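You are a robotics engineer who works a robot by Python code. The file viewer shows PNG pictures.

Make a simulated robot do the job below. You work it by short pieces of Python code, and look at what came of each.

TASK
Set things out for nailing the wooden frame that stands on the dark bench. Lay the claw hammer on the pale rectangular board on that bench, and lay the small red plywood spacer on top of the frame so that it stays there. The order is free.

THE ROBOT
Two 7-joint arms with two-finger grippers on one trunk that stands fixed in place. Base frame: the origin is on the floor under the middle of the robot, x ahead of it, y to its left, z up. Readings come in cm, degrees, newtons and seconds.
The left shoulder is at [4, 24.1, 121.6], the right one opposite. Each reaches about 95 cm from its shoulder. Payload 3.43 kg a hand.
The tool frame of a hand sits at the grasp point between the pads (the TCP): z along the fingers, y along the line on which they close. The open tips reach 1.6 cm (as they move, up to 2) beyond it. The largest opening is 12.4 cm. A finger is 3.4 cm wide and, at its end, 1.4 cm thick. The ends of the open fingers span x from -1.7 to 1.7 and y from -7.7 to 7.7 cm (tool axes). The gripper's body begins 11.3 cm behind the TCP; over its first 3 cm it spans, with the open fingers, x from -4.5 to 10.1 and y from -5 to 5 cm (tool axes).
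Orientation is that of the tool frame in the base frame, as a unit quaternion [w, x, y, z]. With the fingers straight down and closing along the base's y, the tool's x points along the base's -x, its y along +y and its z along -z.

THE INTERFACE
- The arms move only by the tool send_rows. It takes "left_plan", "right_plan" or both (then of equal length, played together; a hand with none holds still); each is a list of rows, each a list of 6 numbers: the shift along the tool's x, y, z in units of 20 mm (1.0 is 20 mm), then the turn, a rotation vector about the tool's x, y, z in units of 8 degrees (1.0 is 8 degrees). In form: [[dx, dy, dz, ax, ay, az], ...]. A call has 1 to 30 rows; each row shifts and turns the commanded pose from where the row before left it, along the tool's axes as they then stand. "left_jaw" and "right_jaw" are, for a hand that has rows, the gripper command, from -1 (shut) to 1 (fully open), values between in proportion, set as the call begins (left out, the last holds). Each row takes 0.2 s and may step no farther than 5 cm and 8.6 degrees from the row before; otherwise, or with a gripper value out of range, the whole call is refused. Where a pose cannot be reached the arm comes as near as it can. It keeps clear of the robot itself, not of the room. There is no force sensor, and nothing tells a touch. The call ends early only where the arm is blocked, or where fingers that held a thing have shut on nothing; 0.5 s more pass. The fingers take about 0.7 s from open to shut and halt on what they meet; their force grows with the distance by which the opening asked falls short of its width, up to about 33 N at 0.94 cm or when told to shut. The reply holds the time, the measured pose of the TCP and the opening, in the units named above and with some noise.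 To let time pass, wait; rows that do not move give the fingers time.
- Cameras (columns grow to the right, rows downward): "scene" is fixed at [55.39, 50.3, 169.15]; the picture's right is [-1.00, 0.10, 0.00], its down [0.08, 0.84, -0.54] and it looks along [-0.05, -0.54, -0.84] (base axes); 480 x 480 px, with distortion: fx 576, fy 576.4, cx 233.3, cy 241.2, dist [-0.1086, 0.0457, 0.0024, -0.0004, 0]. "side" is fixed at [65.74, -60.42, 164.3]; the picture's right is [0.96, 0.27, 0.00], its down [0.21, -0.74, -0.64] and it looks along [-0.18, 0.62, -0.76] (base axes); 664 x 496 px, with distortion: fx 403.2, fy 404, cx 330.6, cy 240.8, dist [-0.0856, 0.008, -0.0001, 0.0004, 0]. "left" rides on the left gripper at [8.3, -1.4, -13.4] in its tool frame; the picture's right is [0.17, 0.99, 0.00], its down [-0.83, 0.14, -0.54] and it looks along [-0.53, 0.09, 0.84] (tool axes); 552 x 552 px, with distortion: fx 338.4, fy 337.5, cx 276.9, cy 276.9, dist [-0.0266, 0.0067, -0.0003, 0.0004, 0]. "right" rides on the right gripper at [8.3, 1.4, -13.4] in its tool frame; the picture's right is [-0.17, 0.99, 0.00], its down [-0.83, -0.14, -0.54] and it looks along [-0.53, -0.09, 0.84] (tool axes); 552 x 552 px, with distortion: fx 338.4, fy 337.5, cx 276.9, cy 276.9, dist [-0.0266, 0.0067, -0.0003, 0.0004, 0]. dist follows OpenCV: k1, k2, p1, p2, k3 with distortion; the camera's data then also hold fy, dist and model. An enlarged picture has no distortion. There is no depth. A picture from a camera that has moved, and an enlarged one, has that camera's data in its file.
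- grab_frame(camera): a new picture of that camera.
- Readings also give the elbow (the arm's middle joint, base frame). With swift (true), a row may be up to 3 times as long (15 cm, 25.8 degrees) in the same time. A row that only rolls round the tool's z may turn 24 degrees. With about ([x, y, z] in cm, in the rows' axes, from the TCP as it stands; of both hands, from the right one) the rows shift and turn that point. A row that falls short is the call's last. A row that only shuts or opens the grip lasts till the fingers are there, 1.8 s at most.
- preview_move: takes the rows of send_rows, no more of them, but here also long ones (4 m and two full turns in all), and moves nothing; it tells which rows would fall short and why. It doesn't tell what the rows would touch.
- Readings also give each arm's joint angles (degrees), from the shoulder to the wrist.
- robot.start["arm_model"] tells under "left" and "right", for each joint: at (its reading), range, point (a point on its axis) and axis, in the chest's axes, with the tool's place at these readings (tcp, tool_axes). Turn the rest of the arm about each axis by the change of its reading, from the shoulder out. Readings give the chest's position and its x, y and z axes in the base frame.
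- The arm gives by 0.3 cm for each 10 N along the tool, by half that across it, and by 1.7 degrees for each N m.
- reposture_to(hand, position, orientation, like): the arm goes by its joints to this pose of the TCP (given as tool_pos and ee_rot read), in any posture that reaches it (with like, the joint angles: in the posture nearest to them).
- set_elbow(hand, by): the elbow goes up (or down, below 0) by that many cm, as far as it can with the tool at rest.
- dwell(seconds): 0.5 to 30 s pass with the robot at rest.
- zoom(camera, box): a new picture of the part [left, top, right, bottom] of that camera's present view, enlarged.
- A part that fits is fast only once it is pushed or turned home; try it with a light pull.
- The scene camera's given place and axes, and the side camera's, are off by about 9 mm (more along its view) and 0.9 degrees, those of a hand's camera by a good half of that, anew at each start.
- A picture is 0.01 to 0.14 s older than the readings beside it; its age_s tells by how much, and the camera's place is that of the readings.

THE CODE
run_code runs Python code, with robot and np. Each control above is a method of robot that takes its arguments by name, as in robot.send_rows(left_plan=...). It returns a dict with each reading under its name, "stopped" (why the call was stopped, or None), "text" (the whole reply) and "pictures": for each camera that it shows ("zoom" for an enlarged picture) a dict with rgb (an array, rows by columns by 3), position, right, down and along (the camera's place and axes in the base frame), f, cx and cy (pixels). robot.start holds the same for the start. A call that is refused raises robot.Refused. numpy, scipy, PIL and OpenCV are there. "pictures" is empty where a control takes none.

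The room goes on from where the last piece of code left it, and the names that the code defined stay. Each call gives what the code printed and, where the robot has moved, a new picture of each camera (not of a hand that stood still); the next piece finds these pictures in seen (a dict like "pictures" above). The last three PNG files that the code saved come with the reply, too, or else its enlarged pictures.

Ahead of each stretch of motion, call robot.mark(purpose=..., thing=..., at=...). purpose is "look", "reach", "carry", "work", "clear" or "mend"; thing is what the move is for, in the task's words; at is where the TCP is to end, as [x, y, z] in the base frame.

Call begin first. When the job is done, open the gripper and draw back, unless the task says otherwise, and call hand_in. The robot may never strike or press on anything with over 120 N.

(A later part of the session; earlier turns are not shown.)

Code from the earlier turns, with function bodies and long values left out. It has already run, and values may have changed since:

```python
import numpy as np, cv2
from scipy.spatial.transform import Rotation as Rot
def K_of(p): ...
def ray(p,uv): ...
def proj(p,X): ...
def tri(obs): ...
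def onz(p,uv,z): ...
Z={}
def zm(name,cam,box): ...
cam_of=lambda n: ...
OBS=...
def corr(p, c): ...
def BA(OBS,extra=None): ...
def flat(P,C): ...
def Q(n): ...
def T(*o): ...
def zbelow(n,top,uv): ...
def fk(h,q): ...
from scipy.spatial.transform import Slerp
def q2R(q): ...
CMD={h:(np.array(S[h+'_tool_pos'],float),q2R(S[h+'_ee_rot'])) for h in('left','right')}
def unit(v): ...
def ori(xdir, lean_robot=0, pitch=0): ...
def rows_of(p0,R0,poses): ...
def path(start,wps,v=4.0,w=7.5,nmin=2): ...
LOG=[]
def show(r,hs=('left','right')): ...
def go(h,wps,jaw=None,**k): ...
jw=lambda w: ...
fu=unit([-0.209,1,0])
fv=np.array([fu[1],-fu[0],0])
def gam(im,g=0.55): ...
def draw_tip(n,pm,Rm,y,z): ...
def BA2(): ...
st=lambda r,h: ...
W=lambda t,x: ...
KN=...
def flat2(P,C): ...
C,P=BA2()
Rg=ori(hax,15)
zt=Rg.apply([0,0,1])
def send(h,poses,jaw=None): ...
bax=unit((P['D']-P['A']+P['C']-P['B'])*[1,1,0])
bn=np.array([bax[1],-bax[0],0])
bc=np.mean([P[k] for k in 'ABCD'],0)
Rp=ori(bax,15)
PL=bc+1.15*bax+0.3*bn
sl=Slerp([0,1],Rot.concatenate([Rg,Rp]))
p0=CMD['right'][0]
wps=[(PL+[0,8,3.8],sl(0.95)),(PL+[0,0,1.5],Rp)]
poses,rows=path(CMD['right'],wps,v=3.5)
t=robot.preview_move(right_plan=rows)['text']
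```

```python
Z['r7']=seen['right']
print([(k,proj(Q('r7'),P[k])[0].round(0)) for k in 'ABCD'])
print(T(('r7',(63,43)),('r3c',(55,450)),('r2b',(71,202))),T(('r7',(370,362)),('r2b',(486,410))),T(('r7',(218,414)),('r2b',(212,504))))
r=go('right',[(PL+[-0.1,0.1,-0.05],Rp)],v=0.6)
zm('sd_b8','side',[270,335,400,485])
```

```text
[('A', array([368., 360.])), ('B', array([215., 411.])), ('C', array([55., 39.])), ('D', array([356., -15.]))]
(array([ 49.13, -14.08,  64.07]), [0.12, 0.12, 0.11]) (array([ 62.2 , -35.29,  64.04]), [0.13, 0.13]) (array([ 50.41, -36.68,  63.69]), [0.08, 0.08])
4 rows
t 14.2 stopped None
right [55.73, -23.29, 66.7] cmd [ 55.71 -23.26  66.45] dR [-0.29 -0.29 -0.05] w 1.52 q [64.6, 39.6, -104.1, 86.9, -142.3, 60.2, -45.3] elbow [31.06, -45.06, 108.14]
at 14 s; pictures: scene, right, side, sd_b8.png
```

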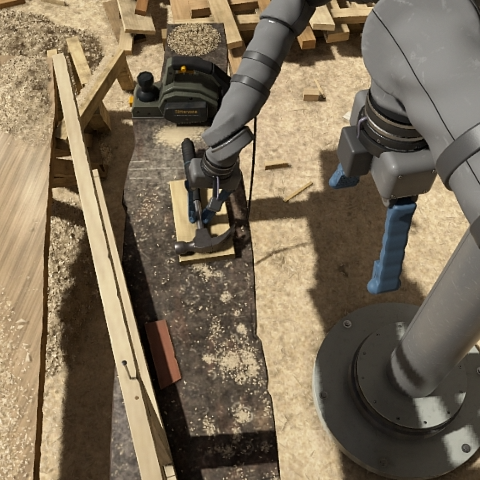

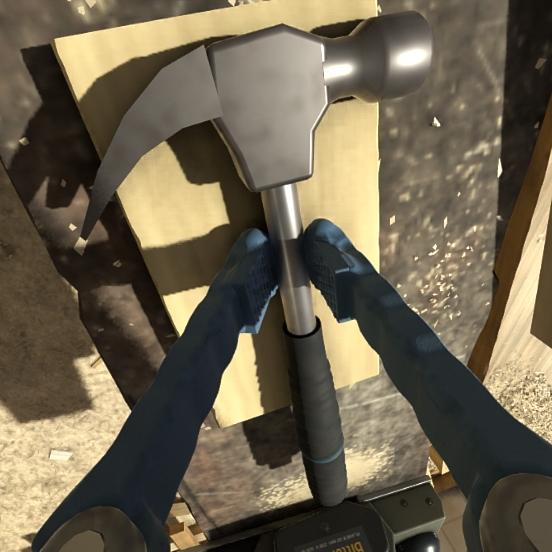

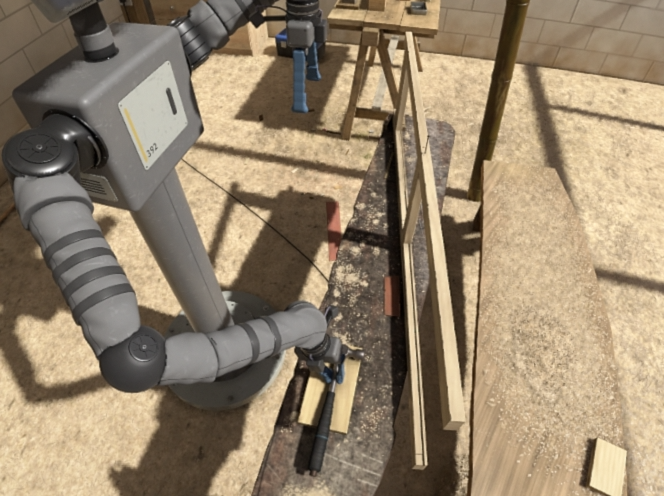

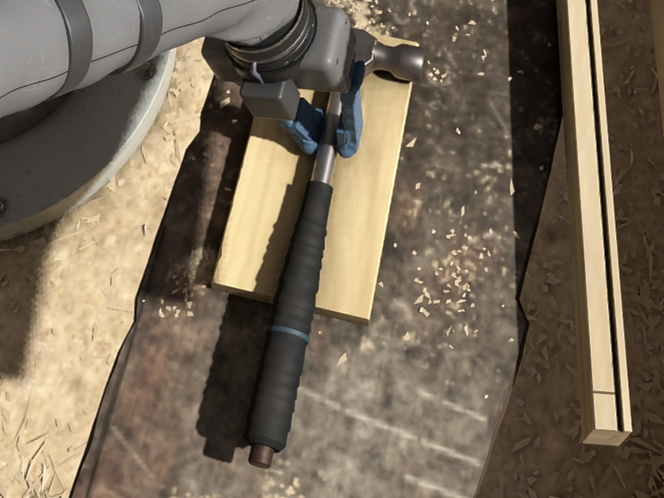

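```python
park=np.array([44,-27,84.])
robot.mark(purpose='clear',thing='claw hammer',at=park.tolist())
p0=CMD['right'][0];zp=Rp.apply([0,0,1])
poses=[(p0-zp*d,Rp) for d in (0.0,0.1,0.3,0.5)]
more,_=path(poses[-1],[(p0-zp*6,Rp),(park,Rp)],v=3.5)
r=send('right',poses+more,jaw=jw(3.0))
zm('sd_b9','side',[270,335,400,485]);zm('sc_b9','scene',[130,120,290,280]);zm('sc_s9','scene',[120,310,210,400])
print([(k,proj(Q('sc_s9'),P[k])[0].round(0)) for k in ('S1','S2','S3','S4','Nh')])
```

```text
t 17.6 stopped None
right [43.9, -26.93, 83.95] cmd [ 44. -27.  84.] dR [-0.27 -0.47 -0.13] w 3.02 q [80.4, 63.3, -105.3, 128.0, -146.7, 80.8, -43.8] elbow [22.63, -55.49, 117.51]
[('S1', array([133.,  71.])), ('S2', array([243.,  49.])), ('S3', array([327., 360.])), ('S4', array([217., 421.])), ('Nh', array([ 24., 280.]))]
at 18 s; pictures: scene, right, side, sd_b9.png, sc_b9.png, sc_s9.png
```

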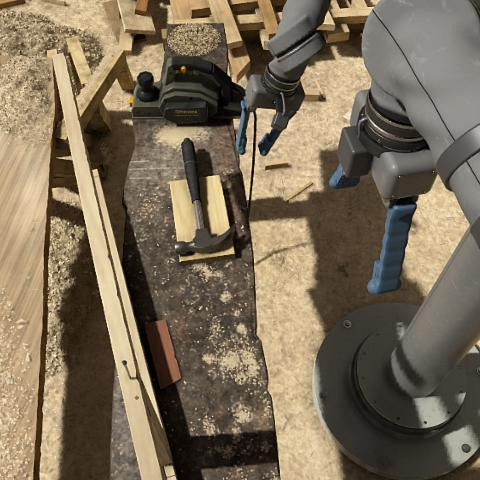

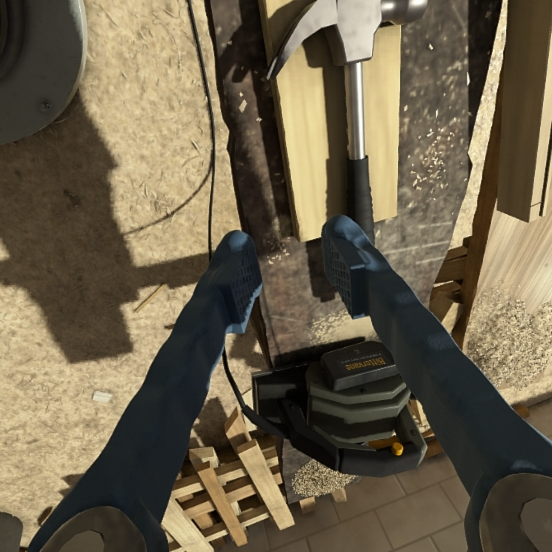

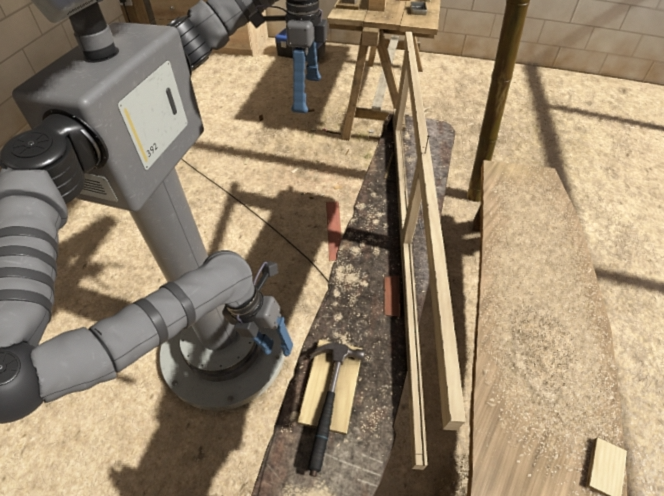

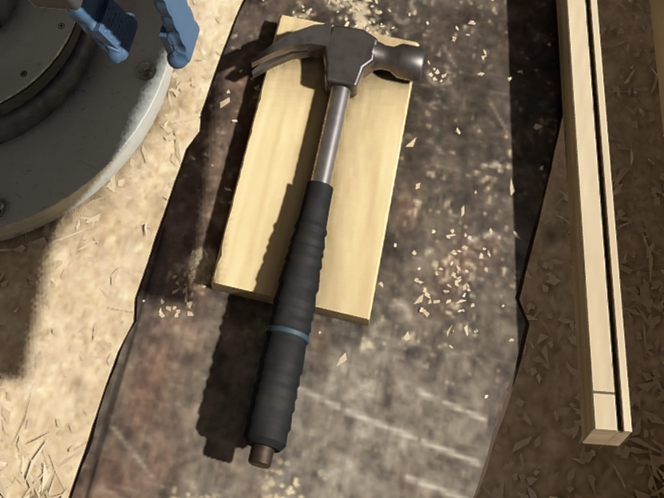

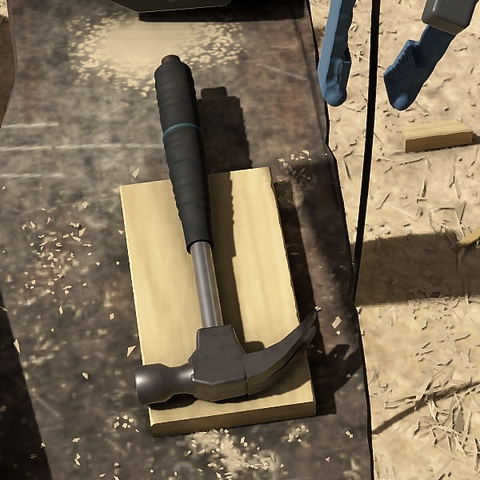

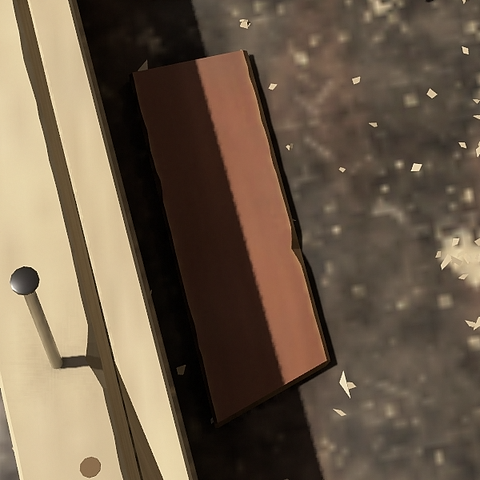

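```python
UV=lambda u,v,z:u*fu+v*fv+np.array([0,0,z])
sc=np.mean([P['S%d'%i] for i in(1,2,3,4)],0);u0=sc@fu;print(sc,u0,sc@fv)
Rs=ori(-fu,0)
hov=UV(u0,59.3,68.0)
wps=[(UV(u0+2,53.5,80),Slerp([0,1],Rot.concatenate([CMD['left'][1],Rs]))(0.88)),(hov,Rs)]
poses,rows=path(CMD['left'],wps)
t=robot.preview_move(left_plan=rows+rows_of(hov,Rs,[(UV(u0,60.7,64.2),Rs),(UV(u0,61.7,64.1),Rs)]))['text'];print(t)
if 'every row' in t:
    robot.mark(purpose='reach',thing='red plywood spacer',at=UV(u0,60.7,64.3).tolist())
    r=go('left',wps)
    zm('l3a','left',[60,130,330,400]);zm('sc_g10','scene',[110,280,230,400]);zm('sd_g10','side',[320,230,450,330])
```

```text
[65.34655952  6.27877533 62.76333943] -7.222596482059785 65.24898436204069
every row is in reach
16 rows
t 21.3 stopped None
left [59.48, 5.23, 68.0] cmd [59.52  5.06 68.  ] dR [ 0.29  0.36 -0.04] w 12.44 q [64.1, 7.7, -93.8, 51.9, -130.2, 82.2, -53.7] elbow [36.82, 25.87, 105.04]
at 21 s; pictures: scene, left, side, l3a.png, sc_g10.png, sd_g10.png
```

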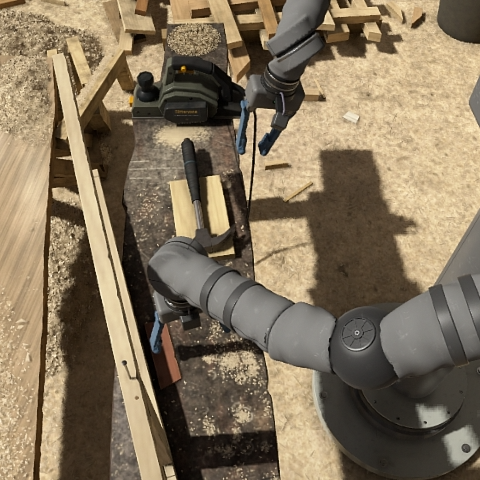

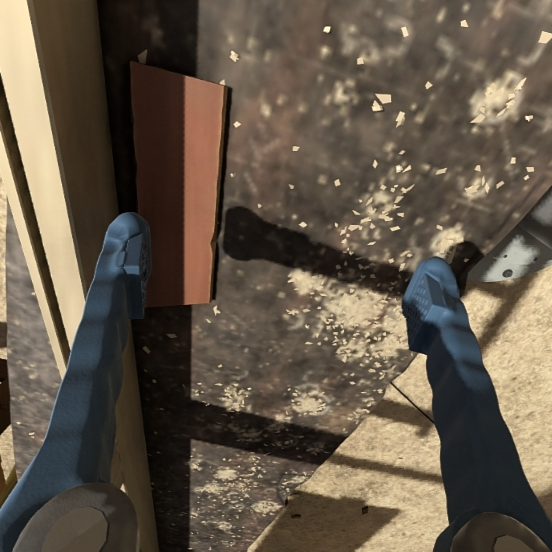

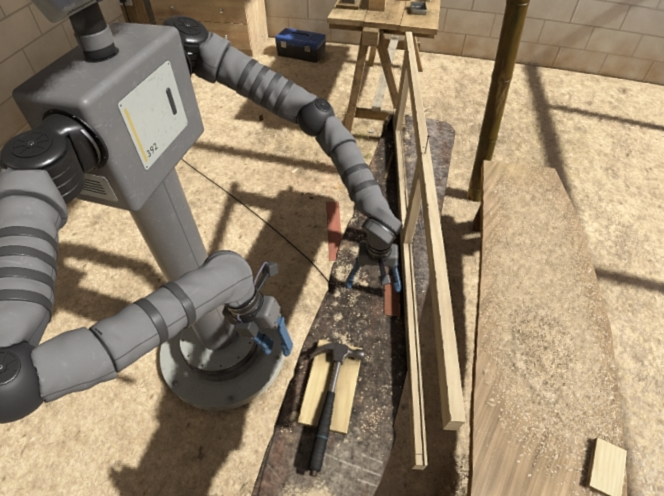

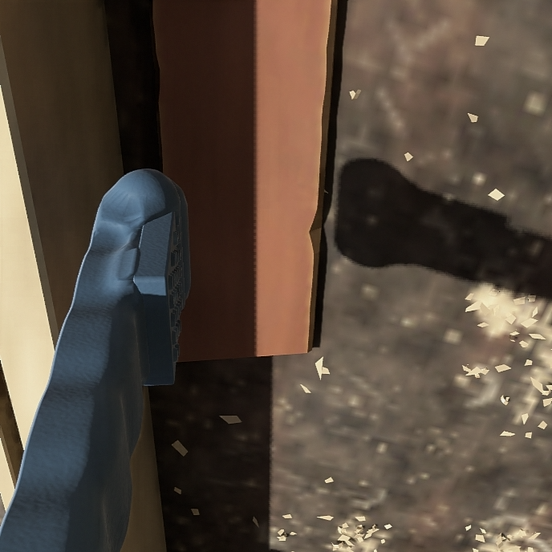

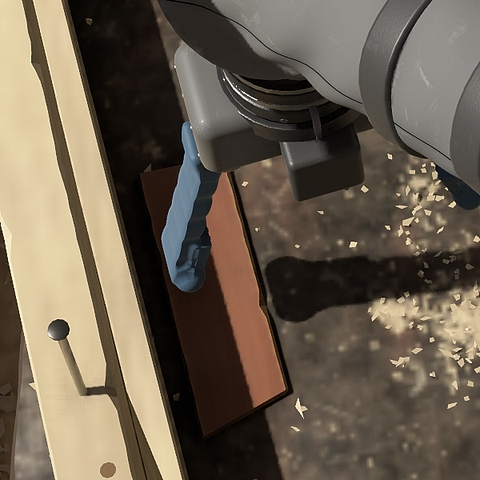

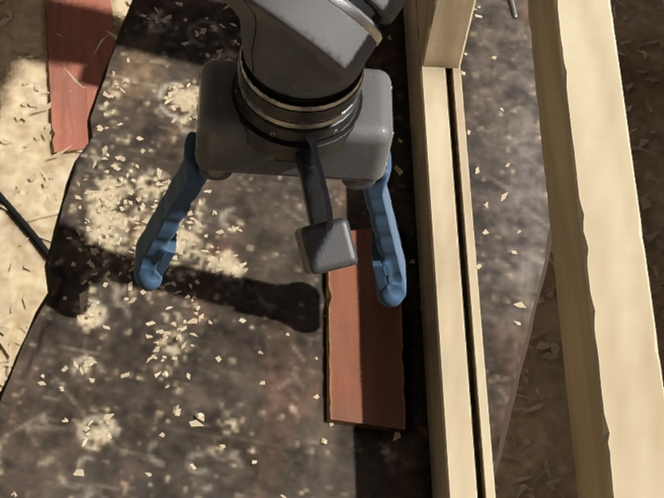

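```python
Z['l3']=seen['left'];L1=st(r,'left')
zm('l3b','left',[90,30,250,190])
OBS['S1'].append(('l3',(130.5,62)));OBS['S2'].append(('l3',(225,85.5)));OBS['S3'].append(('l3a',(307,353)))
OBS['chip1'].append(('l3a',(322,367)));OBS['chip3'].append(('l3a',(306,388)));OBS['chip4'].append(('l3a',(231,419)))
KN+=[('sc_g10',W(L1,[-1,-7.05,.9]),(187,275)),('sd_g10',W(L1,[1,-7.05,.9]),(391,294)),('sd_g10',W(L1,[1,7.05,.9]),(149,277))]
C,P=BA2()
uvz=lambda X:np.array([X@fu,X@fv,X[2]]).round(2)
for n,X,uv in KN[-7:]: print(n,((proj(Q(n),X)[0]-uv)/Z[n]['f']*np.linalg.norm(X-Z[n]['position'])).round(2))
zb=P['chip1'][2]-.03;zsp=P['S3'][2]
print('tip',uvz(W(L1,[0,-7.05,.9])),'tcp',uvz(L1[0]))
print('edge l',[uvz(onz(Q('l3a'),uv,zsp)) for uv in[(153,0),(158,60),(160,120),(162,165)]])
print('foot l',[uvz(onz(Q('l3a'),uv,zb)) for uv in[(105,0),(123,170),(150,400),(166,550)]])
print('edge sc',[uvz(onz(Q('sc_g10'),uv,zsp)) for uv in[(141,173),(160,245),(178,325),(203,435)]])
print('foot sc',[uvz(onz(Q('sc_g10'),uv,zb)) for uv in[(66,0),(188,478)]])
zt_=W(L1,[0,-7.05,.9])[2]
print('tip sc',[uvz(onz(Q('sc_g10'),uv,zt_)) for uv in[(169,275),(206,272)]],uvz(onz(Q('sc_g10'),(161,238),zt_+1.3)))
print('tip sd',[uvz(onz(Q('sd_g10'),uv,zt_)) for uv in[(377,293),(406,292)]])
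print('edge sd',[uvz(onz(Q('sd_g10'),uv,zsp)) for uv in[(402,320),(404,428)]],'foot',[uvz(onz(Q('sd_g10'),uv,zb)) for uv in[(422,320),(432,490)]])
```

```text
cost 62.53249264317863 277
scene [-0.1  -0.29 -0.27  0.03 -0.1   0.16]
side [-0.1   0.28  0.53 -0.07 -0.14 -0.1 ]
right [-0.59  0.17  1.03 -0.18 -0.05 -0.2 ]
left [-0.3  -0.09  0.62  0.14 -0.15  0.22]
A [ 62.14 -35.13  64.03] [0.08 0.08 0.09]
B [ 50.41 -35.87  64.02] [0.07 0.08 0.09]
C [ 49.04 -13.99  64.09] [0.05 0.06 0.08]
D [ 60.78 -13.23  64.08] [0.05 0.06 0.08]
S1 [68.85 -0.11 62.69] [0.05 0.04 0.09]
S2 [64.62 -0.65 62.65] [0.05 0.04 0.09]
S3 [62.   12.05 62.66] [0.04 0.03 0.08]
S4 [66.07 13.91 62.64] [0.05 0.04 0.09]
Tp [ 80.38 -38.01 100.53] [0.12 0.13 0.16]
Tm [ 78.34 -38.41 100.47] [0.12 0.12 0.16]
Bm [ 78.53 -38.3   66.96] [0.11 0.1  0.21]
Nh [ 65.92  24.99 105.88] [0.09 0.07 0.1 ]
Nb [ 65.99  25.09 100.54] [0.09 0.07 0.12]
Dot [ 65.24  27.59 100.62] [0.09 0.07 0.12]
J [59.66  6.87 63.66] [0.05 0.05 0.13]
chip1 [61.4  12.85 62.22] [0.04 0.03 0.08]
chip2 [67.35 11.74 62.23] [0.06 0.04 0.09]
chip3 [61.7  13.87 62.25] [0.04 0.03 0.08]
chip4 [63.86 16.28 62.24] [0.05 0.04 0.09]
lo_open [ 1.36  6.1  -0.15] [0.18 0.17 0.36]
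up_open [ 1.46  5.36 -2.79] [0.18 0.15 0.29]
lo_3 [1.29 1.81 0.47] [0.33 0.09 0.65]
up_3 [ 1.1   2.24 -1.99] [0.33 0.11 0.51]
lip_3 [1.03 1.74 2.31] [0.77 0.2  1.64]
l_t1 [-0.09 -0.01]
l_t2 [-0.08  0.02]
r0 [-0.04  0.05]
r0 [0.06 0.05]
sc_g10 [-0.02  0.14]
sd_g10 [0.13 0.03]
sd_g10 [-0.02  0.11]
tip [-7.05 66.34 67.06] tcp [-7.05 59.29 68.  ]
edge l [array([-11.2 ,  67.49,  62.66]), array([-9.76, 67.47, 62.66]), array([-8.17, 67.52, 62.66]), array([-6.88, 67.54, 62.66])]
foot l [array([-10.9 ,  68.85,  62.19]), array([-6.33, 68.82, 62.19]), array([ 2.44, 68.68, 62.19]), array([10.89, 68.61, 62.19])]
edge sc [array([-14.17,  67.32,  62.66]), array([-10.03,  67.28,  62.66]), array([-5.66, 67.39, 62.66]), array([ 0.09, 67.52, 62.66])]
foot sc [array([-25.52,  68.92,  62.19]), array([ 1.74, 68.71, 62.19])]
tip sc [array([-6.44, 67.11, 67.06]), array([-6.05, 65.38, 67.06])] [-7.81 67.01 68.36]
tip sd [array([-8.02, 65.4 , 67.06]), array([-7.83, 67.07, 67.06])]
edge sd [array([-6.89, 67.45, 62.66]), array([-14.19,  67.29,  62.66])] foot [array([-6.5 , 68.72, 62.19]), array([-17.77,  68.78,  62.19])]
at 21 s; pictures: l3b.png
```

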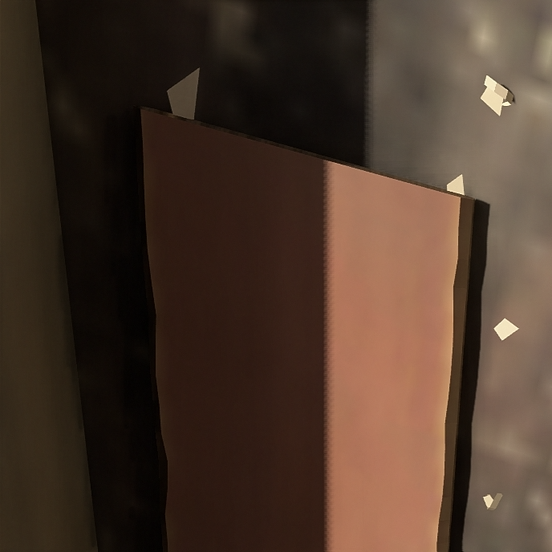

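```python
off=L1[0]-CMD['left'][0]
dR=L1[1]*CMD['left'][1].inv();Rs2=dR.inv()*Rs
tgt=UV(u0,60.62,64.15)
r=go('left',[(UV(u0,60.4,65.3)-off,Rs2),(tgt-off,Rs2)],v=1.1)
print(uvz(np.array(r['left_tool_pos'])))
zm('l4a','left',[50,160,230,340]);zm('sc_g11','scene',[120,310,210,400]);zm('sd_g11','side',[340,255,450,337])
```

```text
6 rows
t 22.8 stopped None
left [60.82, 5.33, 64.21] cmd [60.86  5.16 64.15] dR [ 0.14  0.18 -0.07] w 12.44 q [60.7, 2.3, -92.4, 38.2, -128.0, 76.7, -59.8] elbow [35.79, 22.35, 103.66]
[-7.23 60.62 64.21]
at 23 s; pictures: scene, left, side, l4a.png, sc_g11.png, sd_g11.png
```

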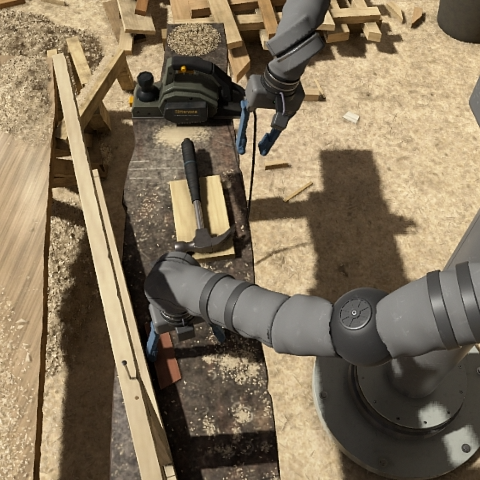

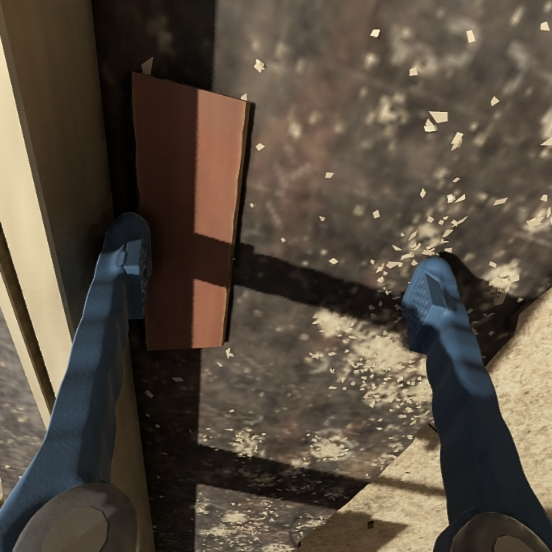

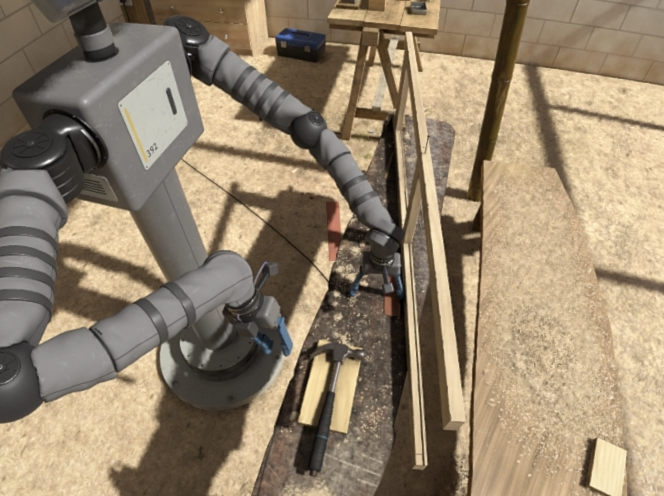

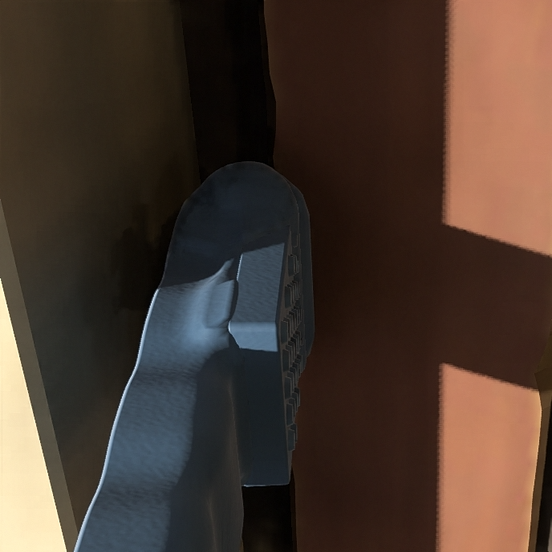

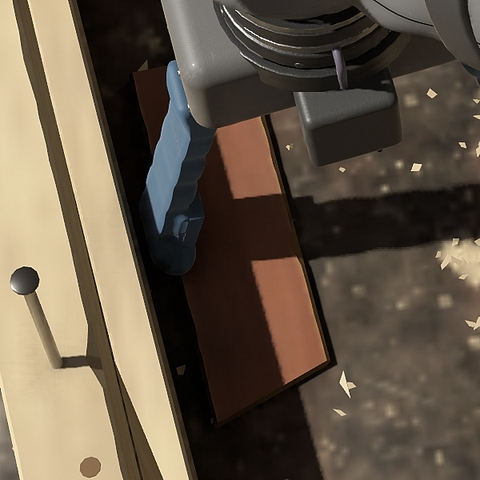

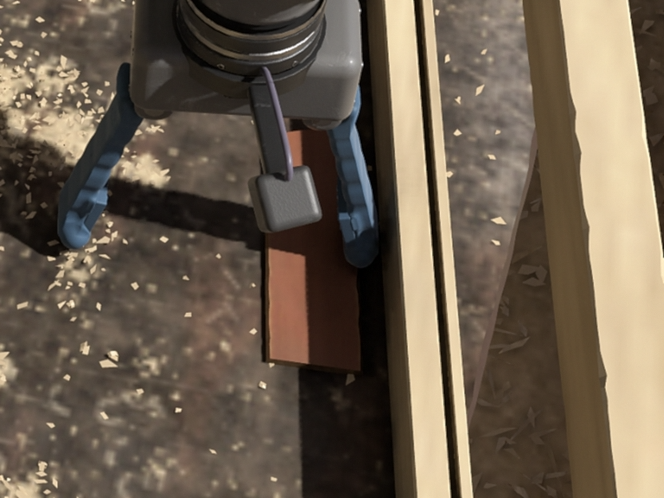

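```python
robot.mark(purpose='work',thing='red plywood spacer',at=tgt.tolist())
r=send('left',[CMD['left']],jaw=jw(6.6))
print(uvz(np.array(r['left_tool_pos'])))
zm('l5a','left',[130,130,410,410]);zm('sc_g12','scene',[120,295,235,410]);zm('sd_g12','side',[330,255,440,337])
```

```text
t 23.9 stopped None
left [60.92, 5.31, 64.29] cmd [60.86  5.16 64.15] dR [ 0.27 -0.22  0.09] w 6.62 q [60.9, 2.4, -92.6, 38.7, -128.4, 76.6, -58.9] elbow [35.9, 22.87, 103.75]
[-7.27 60.72 64.29]
at 24 s; pictures: scene, left, side, l5a.png, sc_g12.png, sd_g12.png
```

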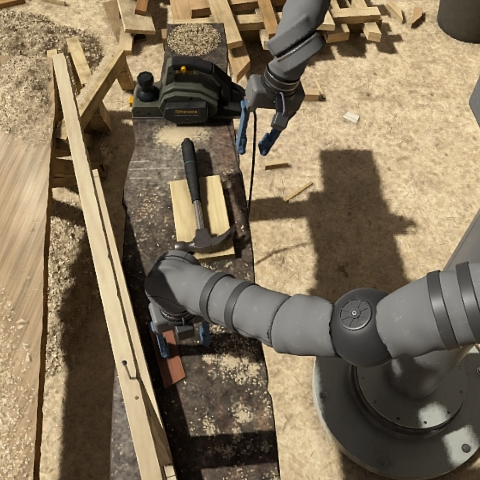

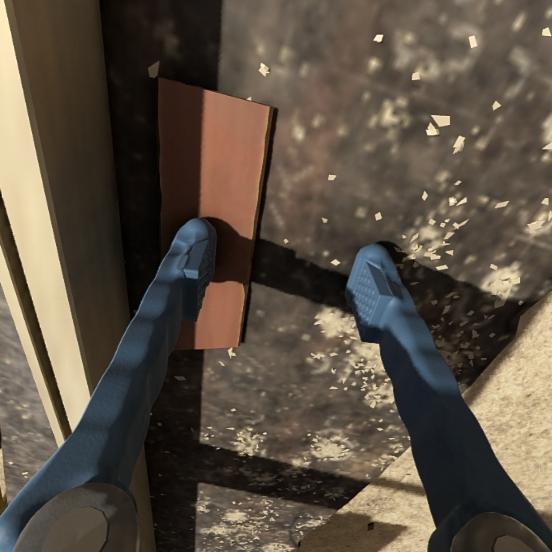

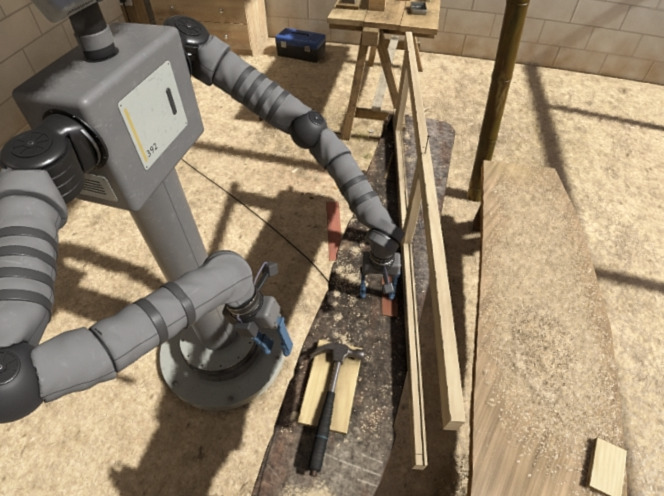

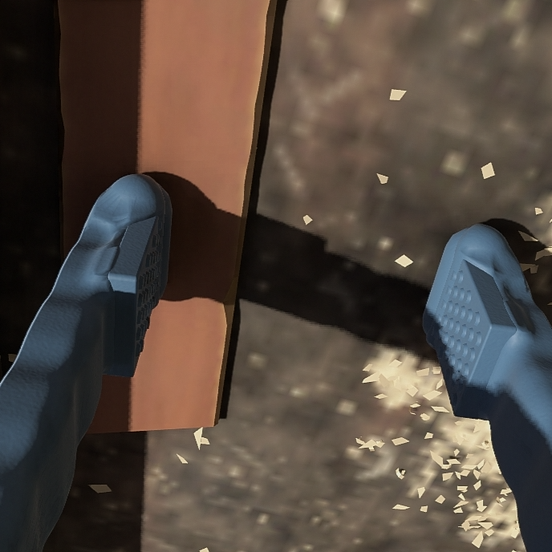

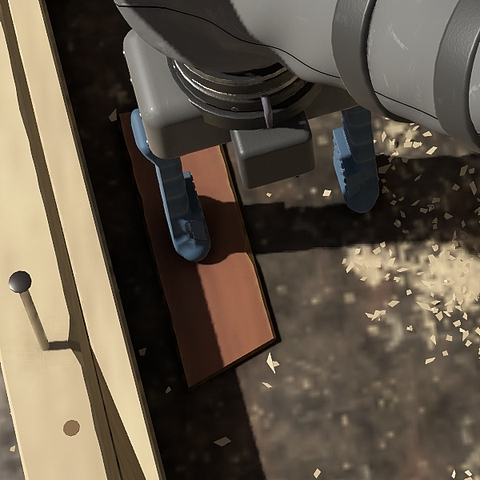

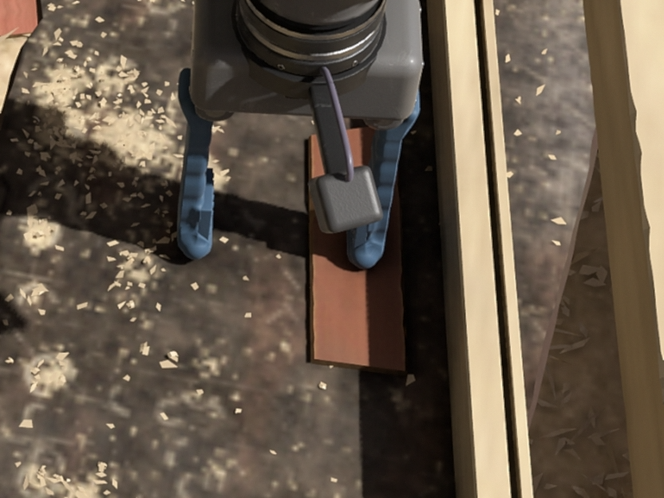

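```python
Z['l5']=seen['left']
print('edge l',[uvz(onz(Q('l5a'),uv,zsp)) for uv in[(58,0),(62,130),(62,250)]],[uvz(onz(Q('l5'),uv,zsp)) for uv in[(159,78),(271,107),(238,347)]])
print('edge sc',[uvz(onz(Q('sc_g12'),uv,zsp)) for uv in[(120,115),(152,245),(189,387),(275,340)]])
print('foot sc',[uvz(onz(Q('sc_g12'),uv,zb)) for uv in[(48,0),(166,478)]])
print('edge sd',[uvz(onz(Q('sd_g12'),uv,zsp)) for uv in[(402,250),(405,371),(314,359),(311,138)]],'foot',[uvz(onz(Q('sd_g12'),uv,zb)) for uv in[(440,250),(452,490)]])
print('nail',proj(Q('sc_g12'),P['Nh']))
zm('sd_g13','side',[335,262,418,324]);zm('l5b','left',[335,230,445,340]);zm('l5c','left',[150,205,260,315])
```

```text
edge l [array([-12.17,  66.77,  62.66]), array([-9.41, 66.74, 62.66]), array([-6.25, 66.81, 62.66])] [array([-14.02,  66.74,  62.66]), array([-13.71,  62.45,  62.66]), array([-0.88, 62.42, 62.66])]
edge sc [array([-14.14,  66.61,  62.66]), array([-7.09, 66.68, 62.66]), array([ 0.14, 66.66, 62.66]), array([-0.81, 62.31, 62.66])]
foot sc [array([-21.69,  68.67,  62.19]), array([ 3.75, 68.67, 62.19])]
edge sd [array([-7.57, 66.69, 62.66]), array([-14.31,  66.61,  62.66]), array([-13.97,  62.32,  62.66]), array([-1.19, 62.29, 62.66])] foot [array([-7.14, 68.63, 62.19]), array([-20.08,  68.62,  62.19])]
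nail [[ 19.35000326 281.52246935]]
at 24 s; pictures: sd_g13.png, l5b.png, l5c.png
```

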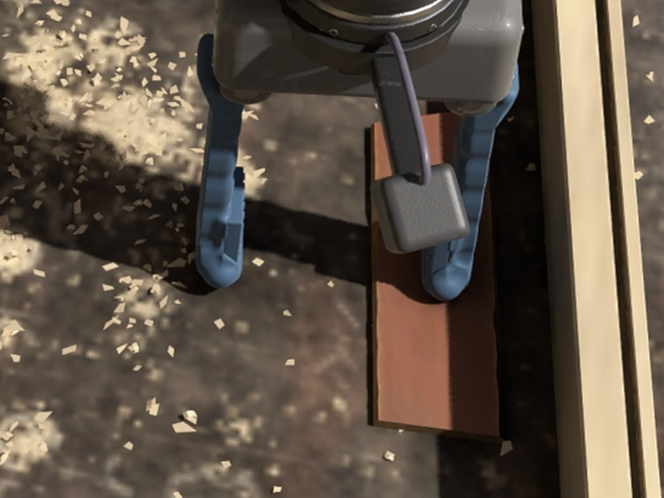

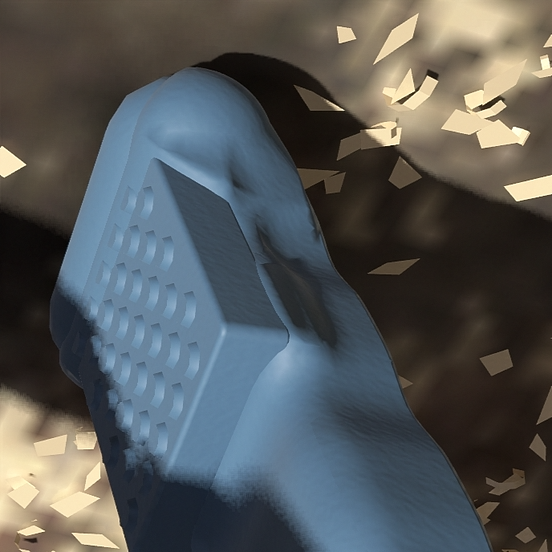

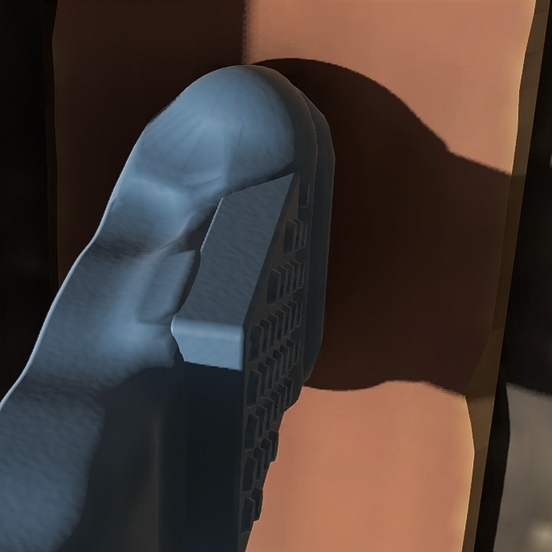

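```python
tgt=UV(u0,60.64,63.8)
robot.mark(purpose='reach',thing='red plywood spacer',at=tgt.tolist())
r=send('left',[(UV(u0,60.55,64.95)-off,Rs2)])
r=send('left',[CMD['left']],jaw=1)
print(uvz(np.array(r['left_tool_pos'])))
if r['left_gripper_width']>12.3:
    r=send('left',[(UV(u0,v,z)-off,Rs2) for v,z in [(60.63,64.6),(60.64,64.15),(60.64,63.9),(60.64,63.8)]])
    print(uvz(np.array(r['left_tool_pos'])))
zm('l6a','left',[50,160,230,340]);zm('sc_g14','scene',[120,310,210,400]);zm('sd_g14','side',[335,262,418,324])
```

```text
t 24.6 stopped None
left [60.79, 5.36, 64.91] cmd [60.79  5.15 64.95] dR [0.16 0.02 0.02] w 6.62 q [61.4, 3.4, -92.8, 40.8, -128.4, 77.5, -58.3] elbow [36.3, 23.37, 103.76]
t 25.8 stopped None
left [60.8, 5.34, 64.96] cmd [60.79  5.15 64.95] dR [0.16 0.02 0.02] w 12.42 q [61.5, 3.3, -92.8, 40.8, -128.4, 77.5, -58.4] elbow [36.17, 23.14, 103.81]
[-7.21 60.61 64.96]
t 27.0 stopped None
left [60.88, 5.46, 63.93] cmd [60.88  5.17 63.8 ] dR [0.16 0.02 0.02] w 12.42 q [60.5, 1.7, -92.5, 37.0, -127.8, 76.1, -60.0] elbow [35.92, 21.97, 103.41]
[-7.11 60.71 63.93]
at 27 s; pictures: scene, left, side, l6a.png, sc_g14.png, sd_g14.png
```

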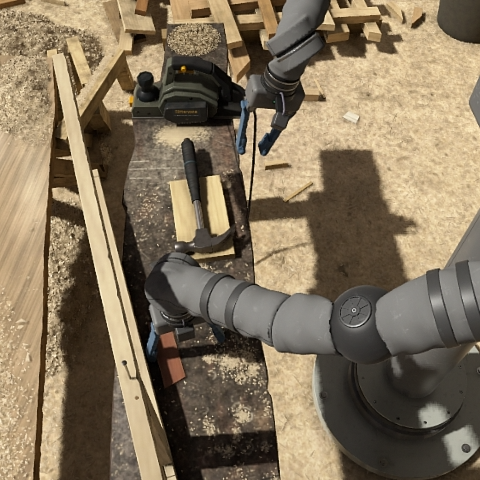

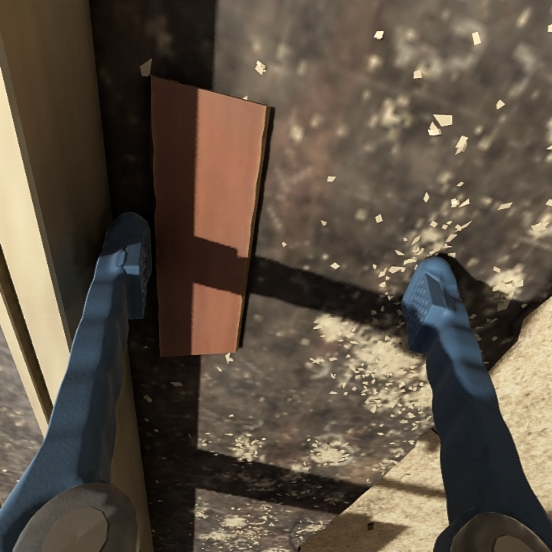

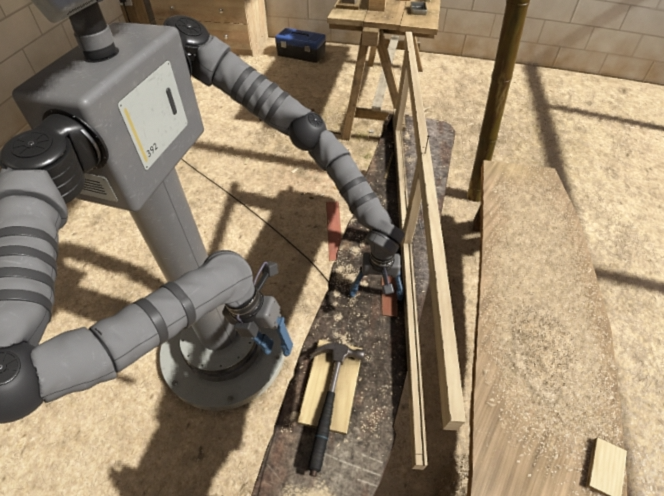

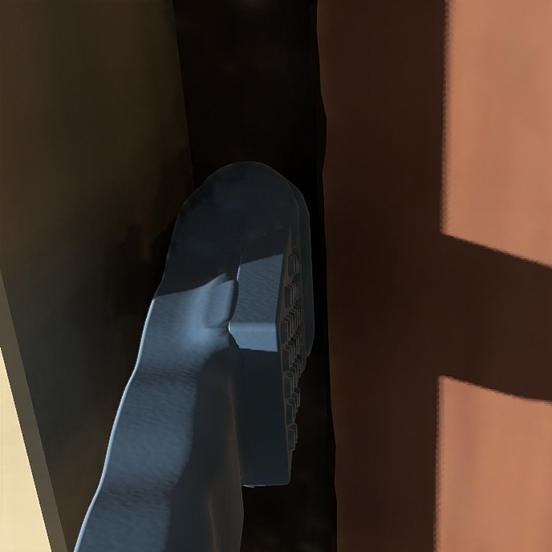

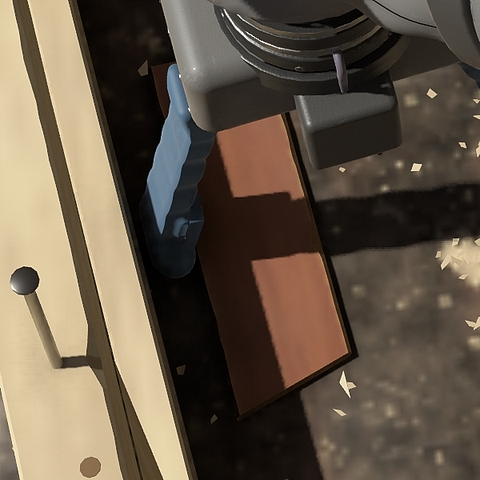

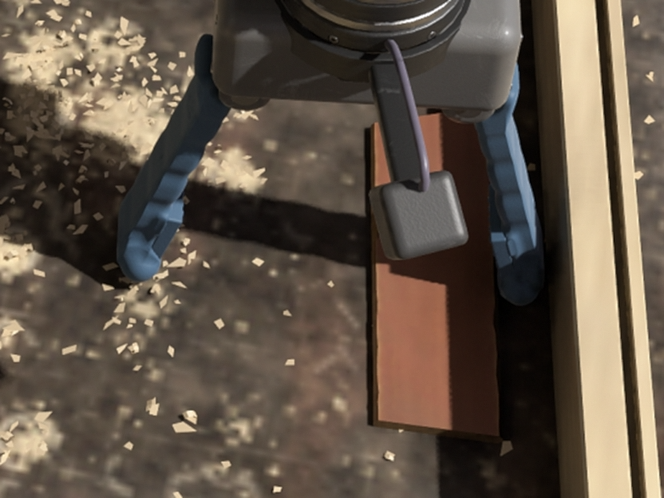

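```python
r=send('left',[CMD['left']],jaw=jw(3.5))
print(uvz(np.array(r['left_tool_pos'])))
zm('l7a','left',[170,170,390,390]);zm('sc_g15','scene',[130,295,245,410]);zm('sd_g15','side',[335,262,418,324])
```

```text
t 28.0 stopped None
left [61.16, 5.39, 64.27] cmd [60.88  5.17 63.8 ] dR [-0.08 -0.82 -0.07] w 3.5 q [60.8, 2.3, -92.6, 38.4, -128.3, 75.7, -58.8] elbow [36.05, 22.69, 103.32]
[-7.24 60.97 64.27]
at 28 s; pictures: scene, left, side, l7a.png, sc_g15.png, sd_g15.png
```

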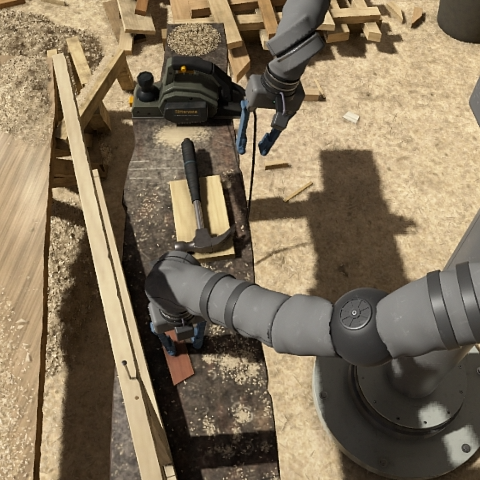

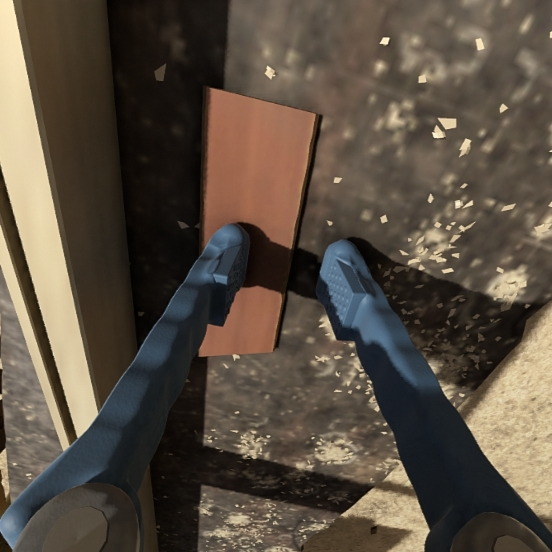

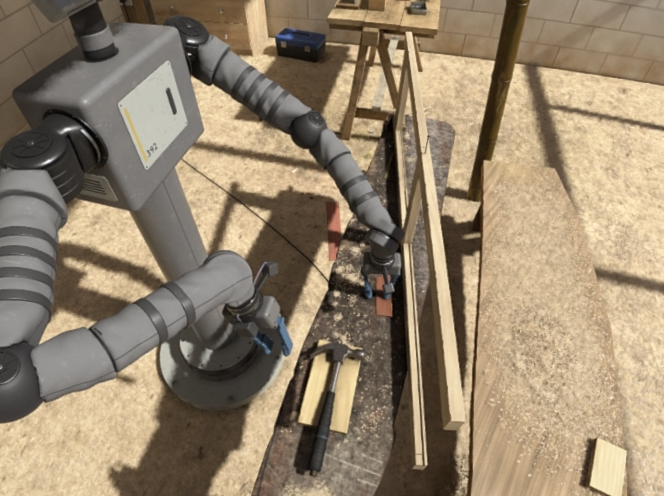

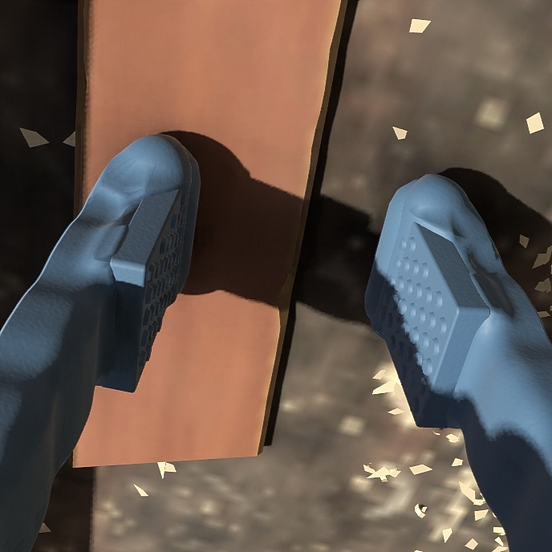

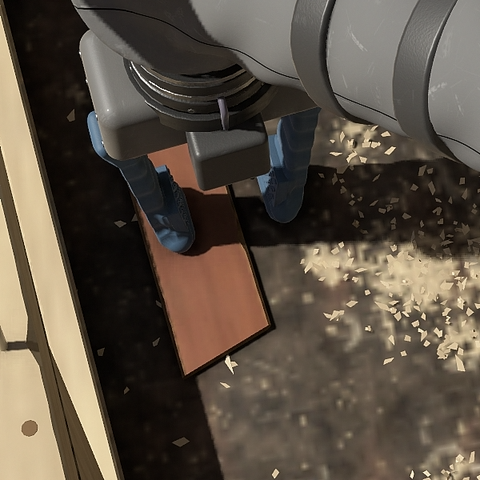

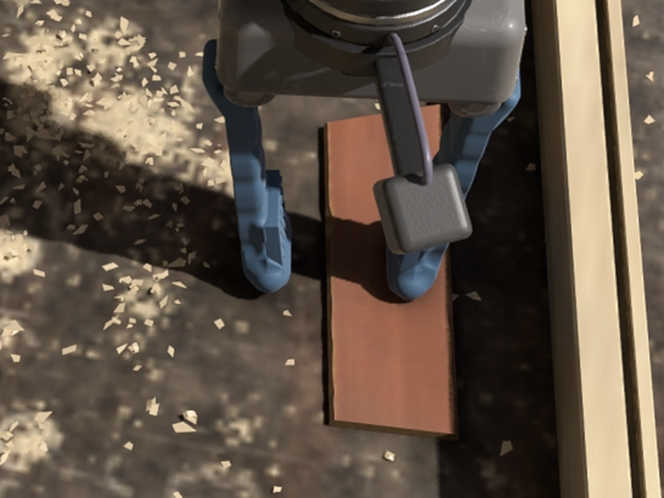

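```python
Z['l7']=seen['left']
cs=[uvz(onz(Q('l7'),uv,zsp)) for uv in[(204,86),(317,114),(273,351),(199,356)]];print(cs)
print('sd',[uvz(onz(Q('sd_g15'),uv,zsp)) for uv in[(457,432),(332,418),(327,122),(442,105)]])
# sun slope across the frame from the bottom rail's shadow
for n,uv in (('l3b',(366,100)),('l7',(226,50)),('l7',(203,420))): print('rail shadow',uvz(onz(Q(n),uv,zb)))
for t in (0.4,0.5,0.6,0.7,0.8):
    a=uvz(onz(Q('l3b'),(329,163),zb+t));b=uvz(onz(Q('l3b'),(365,163),zb))
    c=uvz(onz(Q('l3b'),(466,197),zb+t));d=uvz(onz(Q('l3b'),(490,201),zb))
    print(t,'step',(a-b)[1]/t,'own shadow',(c-d)[1]/t)
print('tip shadow hover',uvz(onz(Q('l3a'),(336,215),zb)))
print('end face',zbelow('sd_g15',onz(Q('sd_g15'),(395,425),zsp),(394,433)),zbelow('sc_g15',onz(Q('sc_g15'),(210,358),zsp),(211,364)),zsp)
for v in (61.7,62.0,62.3):
    print(v,robot.preview_move(left_plan=rows_of(*CMD['left'],[(UV(u0,v,65)-off,Rs2),(UV(u0,v,63.4)-off,Rs2)]))['text'])
zm('l7b','left',[300,225,392,317]);zm('l7c','left',[195,210,287,302])
```

```text
[array([-14.28,  65.19,  62.66]), array([-14.02,  60.74,  62.66]), array([-1.17, 60.46, 62.66]), array([4.000e-02, 6.478e+01, 6.266e+01])]
sd [array([-14.22,  65.13,  62.66]), array([-13.97,  60.69,  62.66]), array([-1.1 , 60.51, 62.66]), array([2.000e-02, 6.492e+01, 6.266e+01])]
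rail shadow [-14.7   64.64  62.19]
rail shadow [-15.57  64.53  62.19]
rail shadow [ 6.95 64.33 62.19]
0.4 step 1.0000000000000142 own shadow 0.7249999999999979
0.5 step 0.7600000000000193 own shadow 0.5600000000000023
0.6 step 0.5999999999999991 own shadow 0.4333333333333419
0.7 step 0.4857142857142906 own shadow 0.35714285714285715
0.8 step 0.38750000000000284 own shadow 0.3000000000000025
tip shadow hover [-5.87 62.69 62.19]
end face (np.float64(62.1), np.float64(0.7)) (np.float64(61.86), np.float64(0.5)) 62.65656016955435
61.7 every row is in reach
62.0 every row is in reach
62.3 every row is in reach
at 28 s; pictures: scene, side, l7b.png, l7c.png
```

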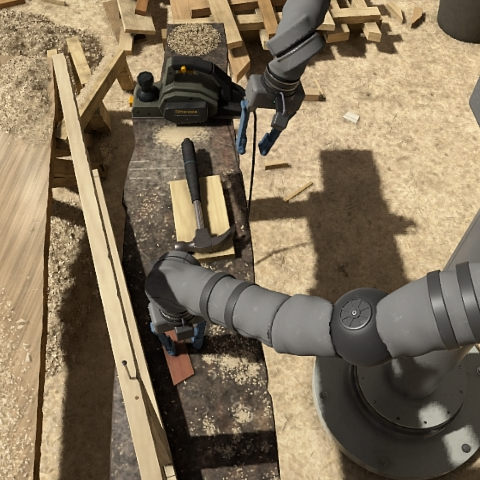

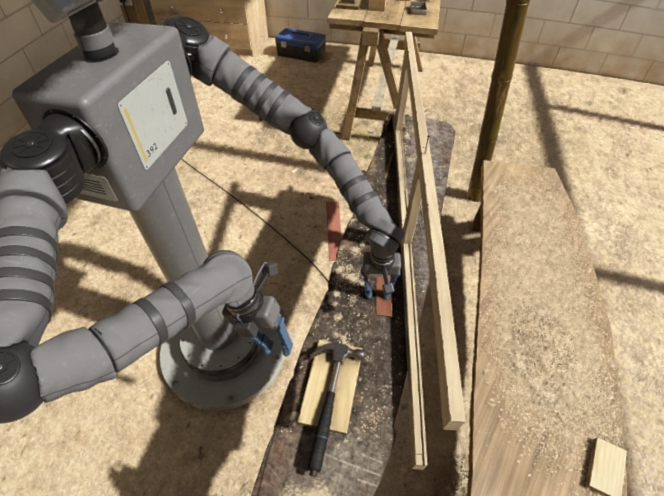

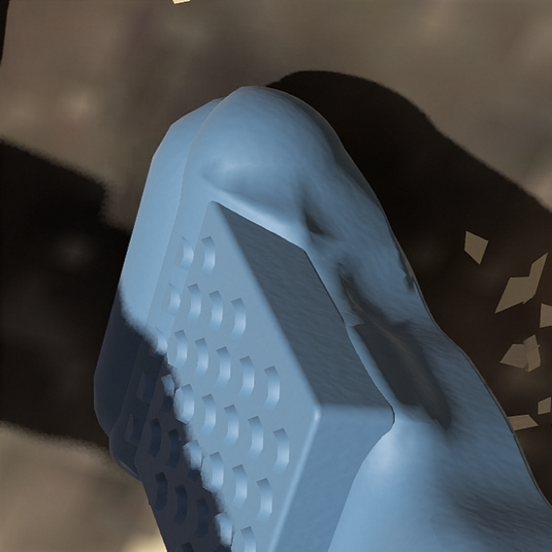

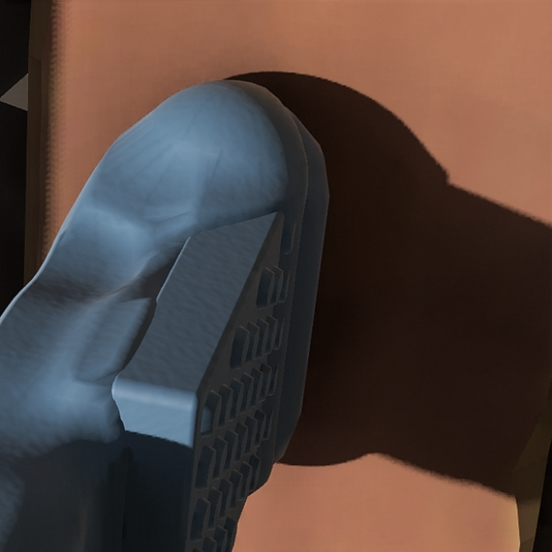

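```python
Rs3=Rot.from_rotvec([0,0,np.radians(1.0)])*Rot.from_rotvec(np.radians([-0.16,-0.05,0]))*Rs
off=np.array([0.0,0.2,0.0])
tgt=UV(u0,62.2,63.7)
robot.mark(purpose='mend',thing='red plywood spacer',at=tgt.tolist())
r=send('left',[(UV(u0,60.8,64.95)-off,Rs3)])
r=send('left',[(UV(u0,v,z)-off,Rs3) for v,z in [(61.2,65.0),(61.7,65.0),(62.1,64.95),(62.2,64.7),(62.2,64.1),(62.2,63.65),(62.2,63.4)]],jaw=jw(7.2))
print(uvz(np.array(r['left_tool_pos'])))
zm('l8a','left',[140,150,420,430]);zm('sc_g16','scene',[130,295,245,410]);zm('sd_g16','side',[335,262,418,324])
```

```text
t 28.8 stopped None
left [60.92, 5.4, 65.18] cmd [60.99  5.17 64.95] dR [ 0.02 -0.13 -0.05] w 3.48 q [61.5, 3.1, -92.8, 40.2, -128.1, 77.5, -57.8] elbow [36.33, 23.0, 103.78]
t 30.7 stopped None
left [62.22, 5.54, 64.04] cmd [62.36  5.46 63.4 ] dR [ 0.09 -0.04 -0.05] w 7.15 q [60.7, -3.3, -91.3, 25.3, -125.1, 75.5, -66.2] elbow [35.97, 18.94, 103.48]
[-7.31 62.04 64.04]
at 31 s; pictures: scene, left, side, l8a.png, sc_g16.png, sd_g16.png
```

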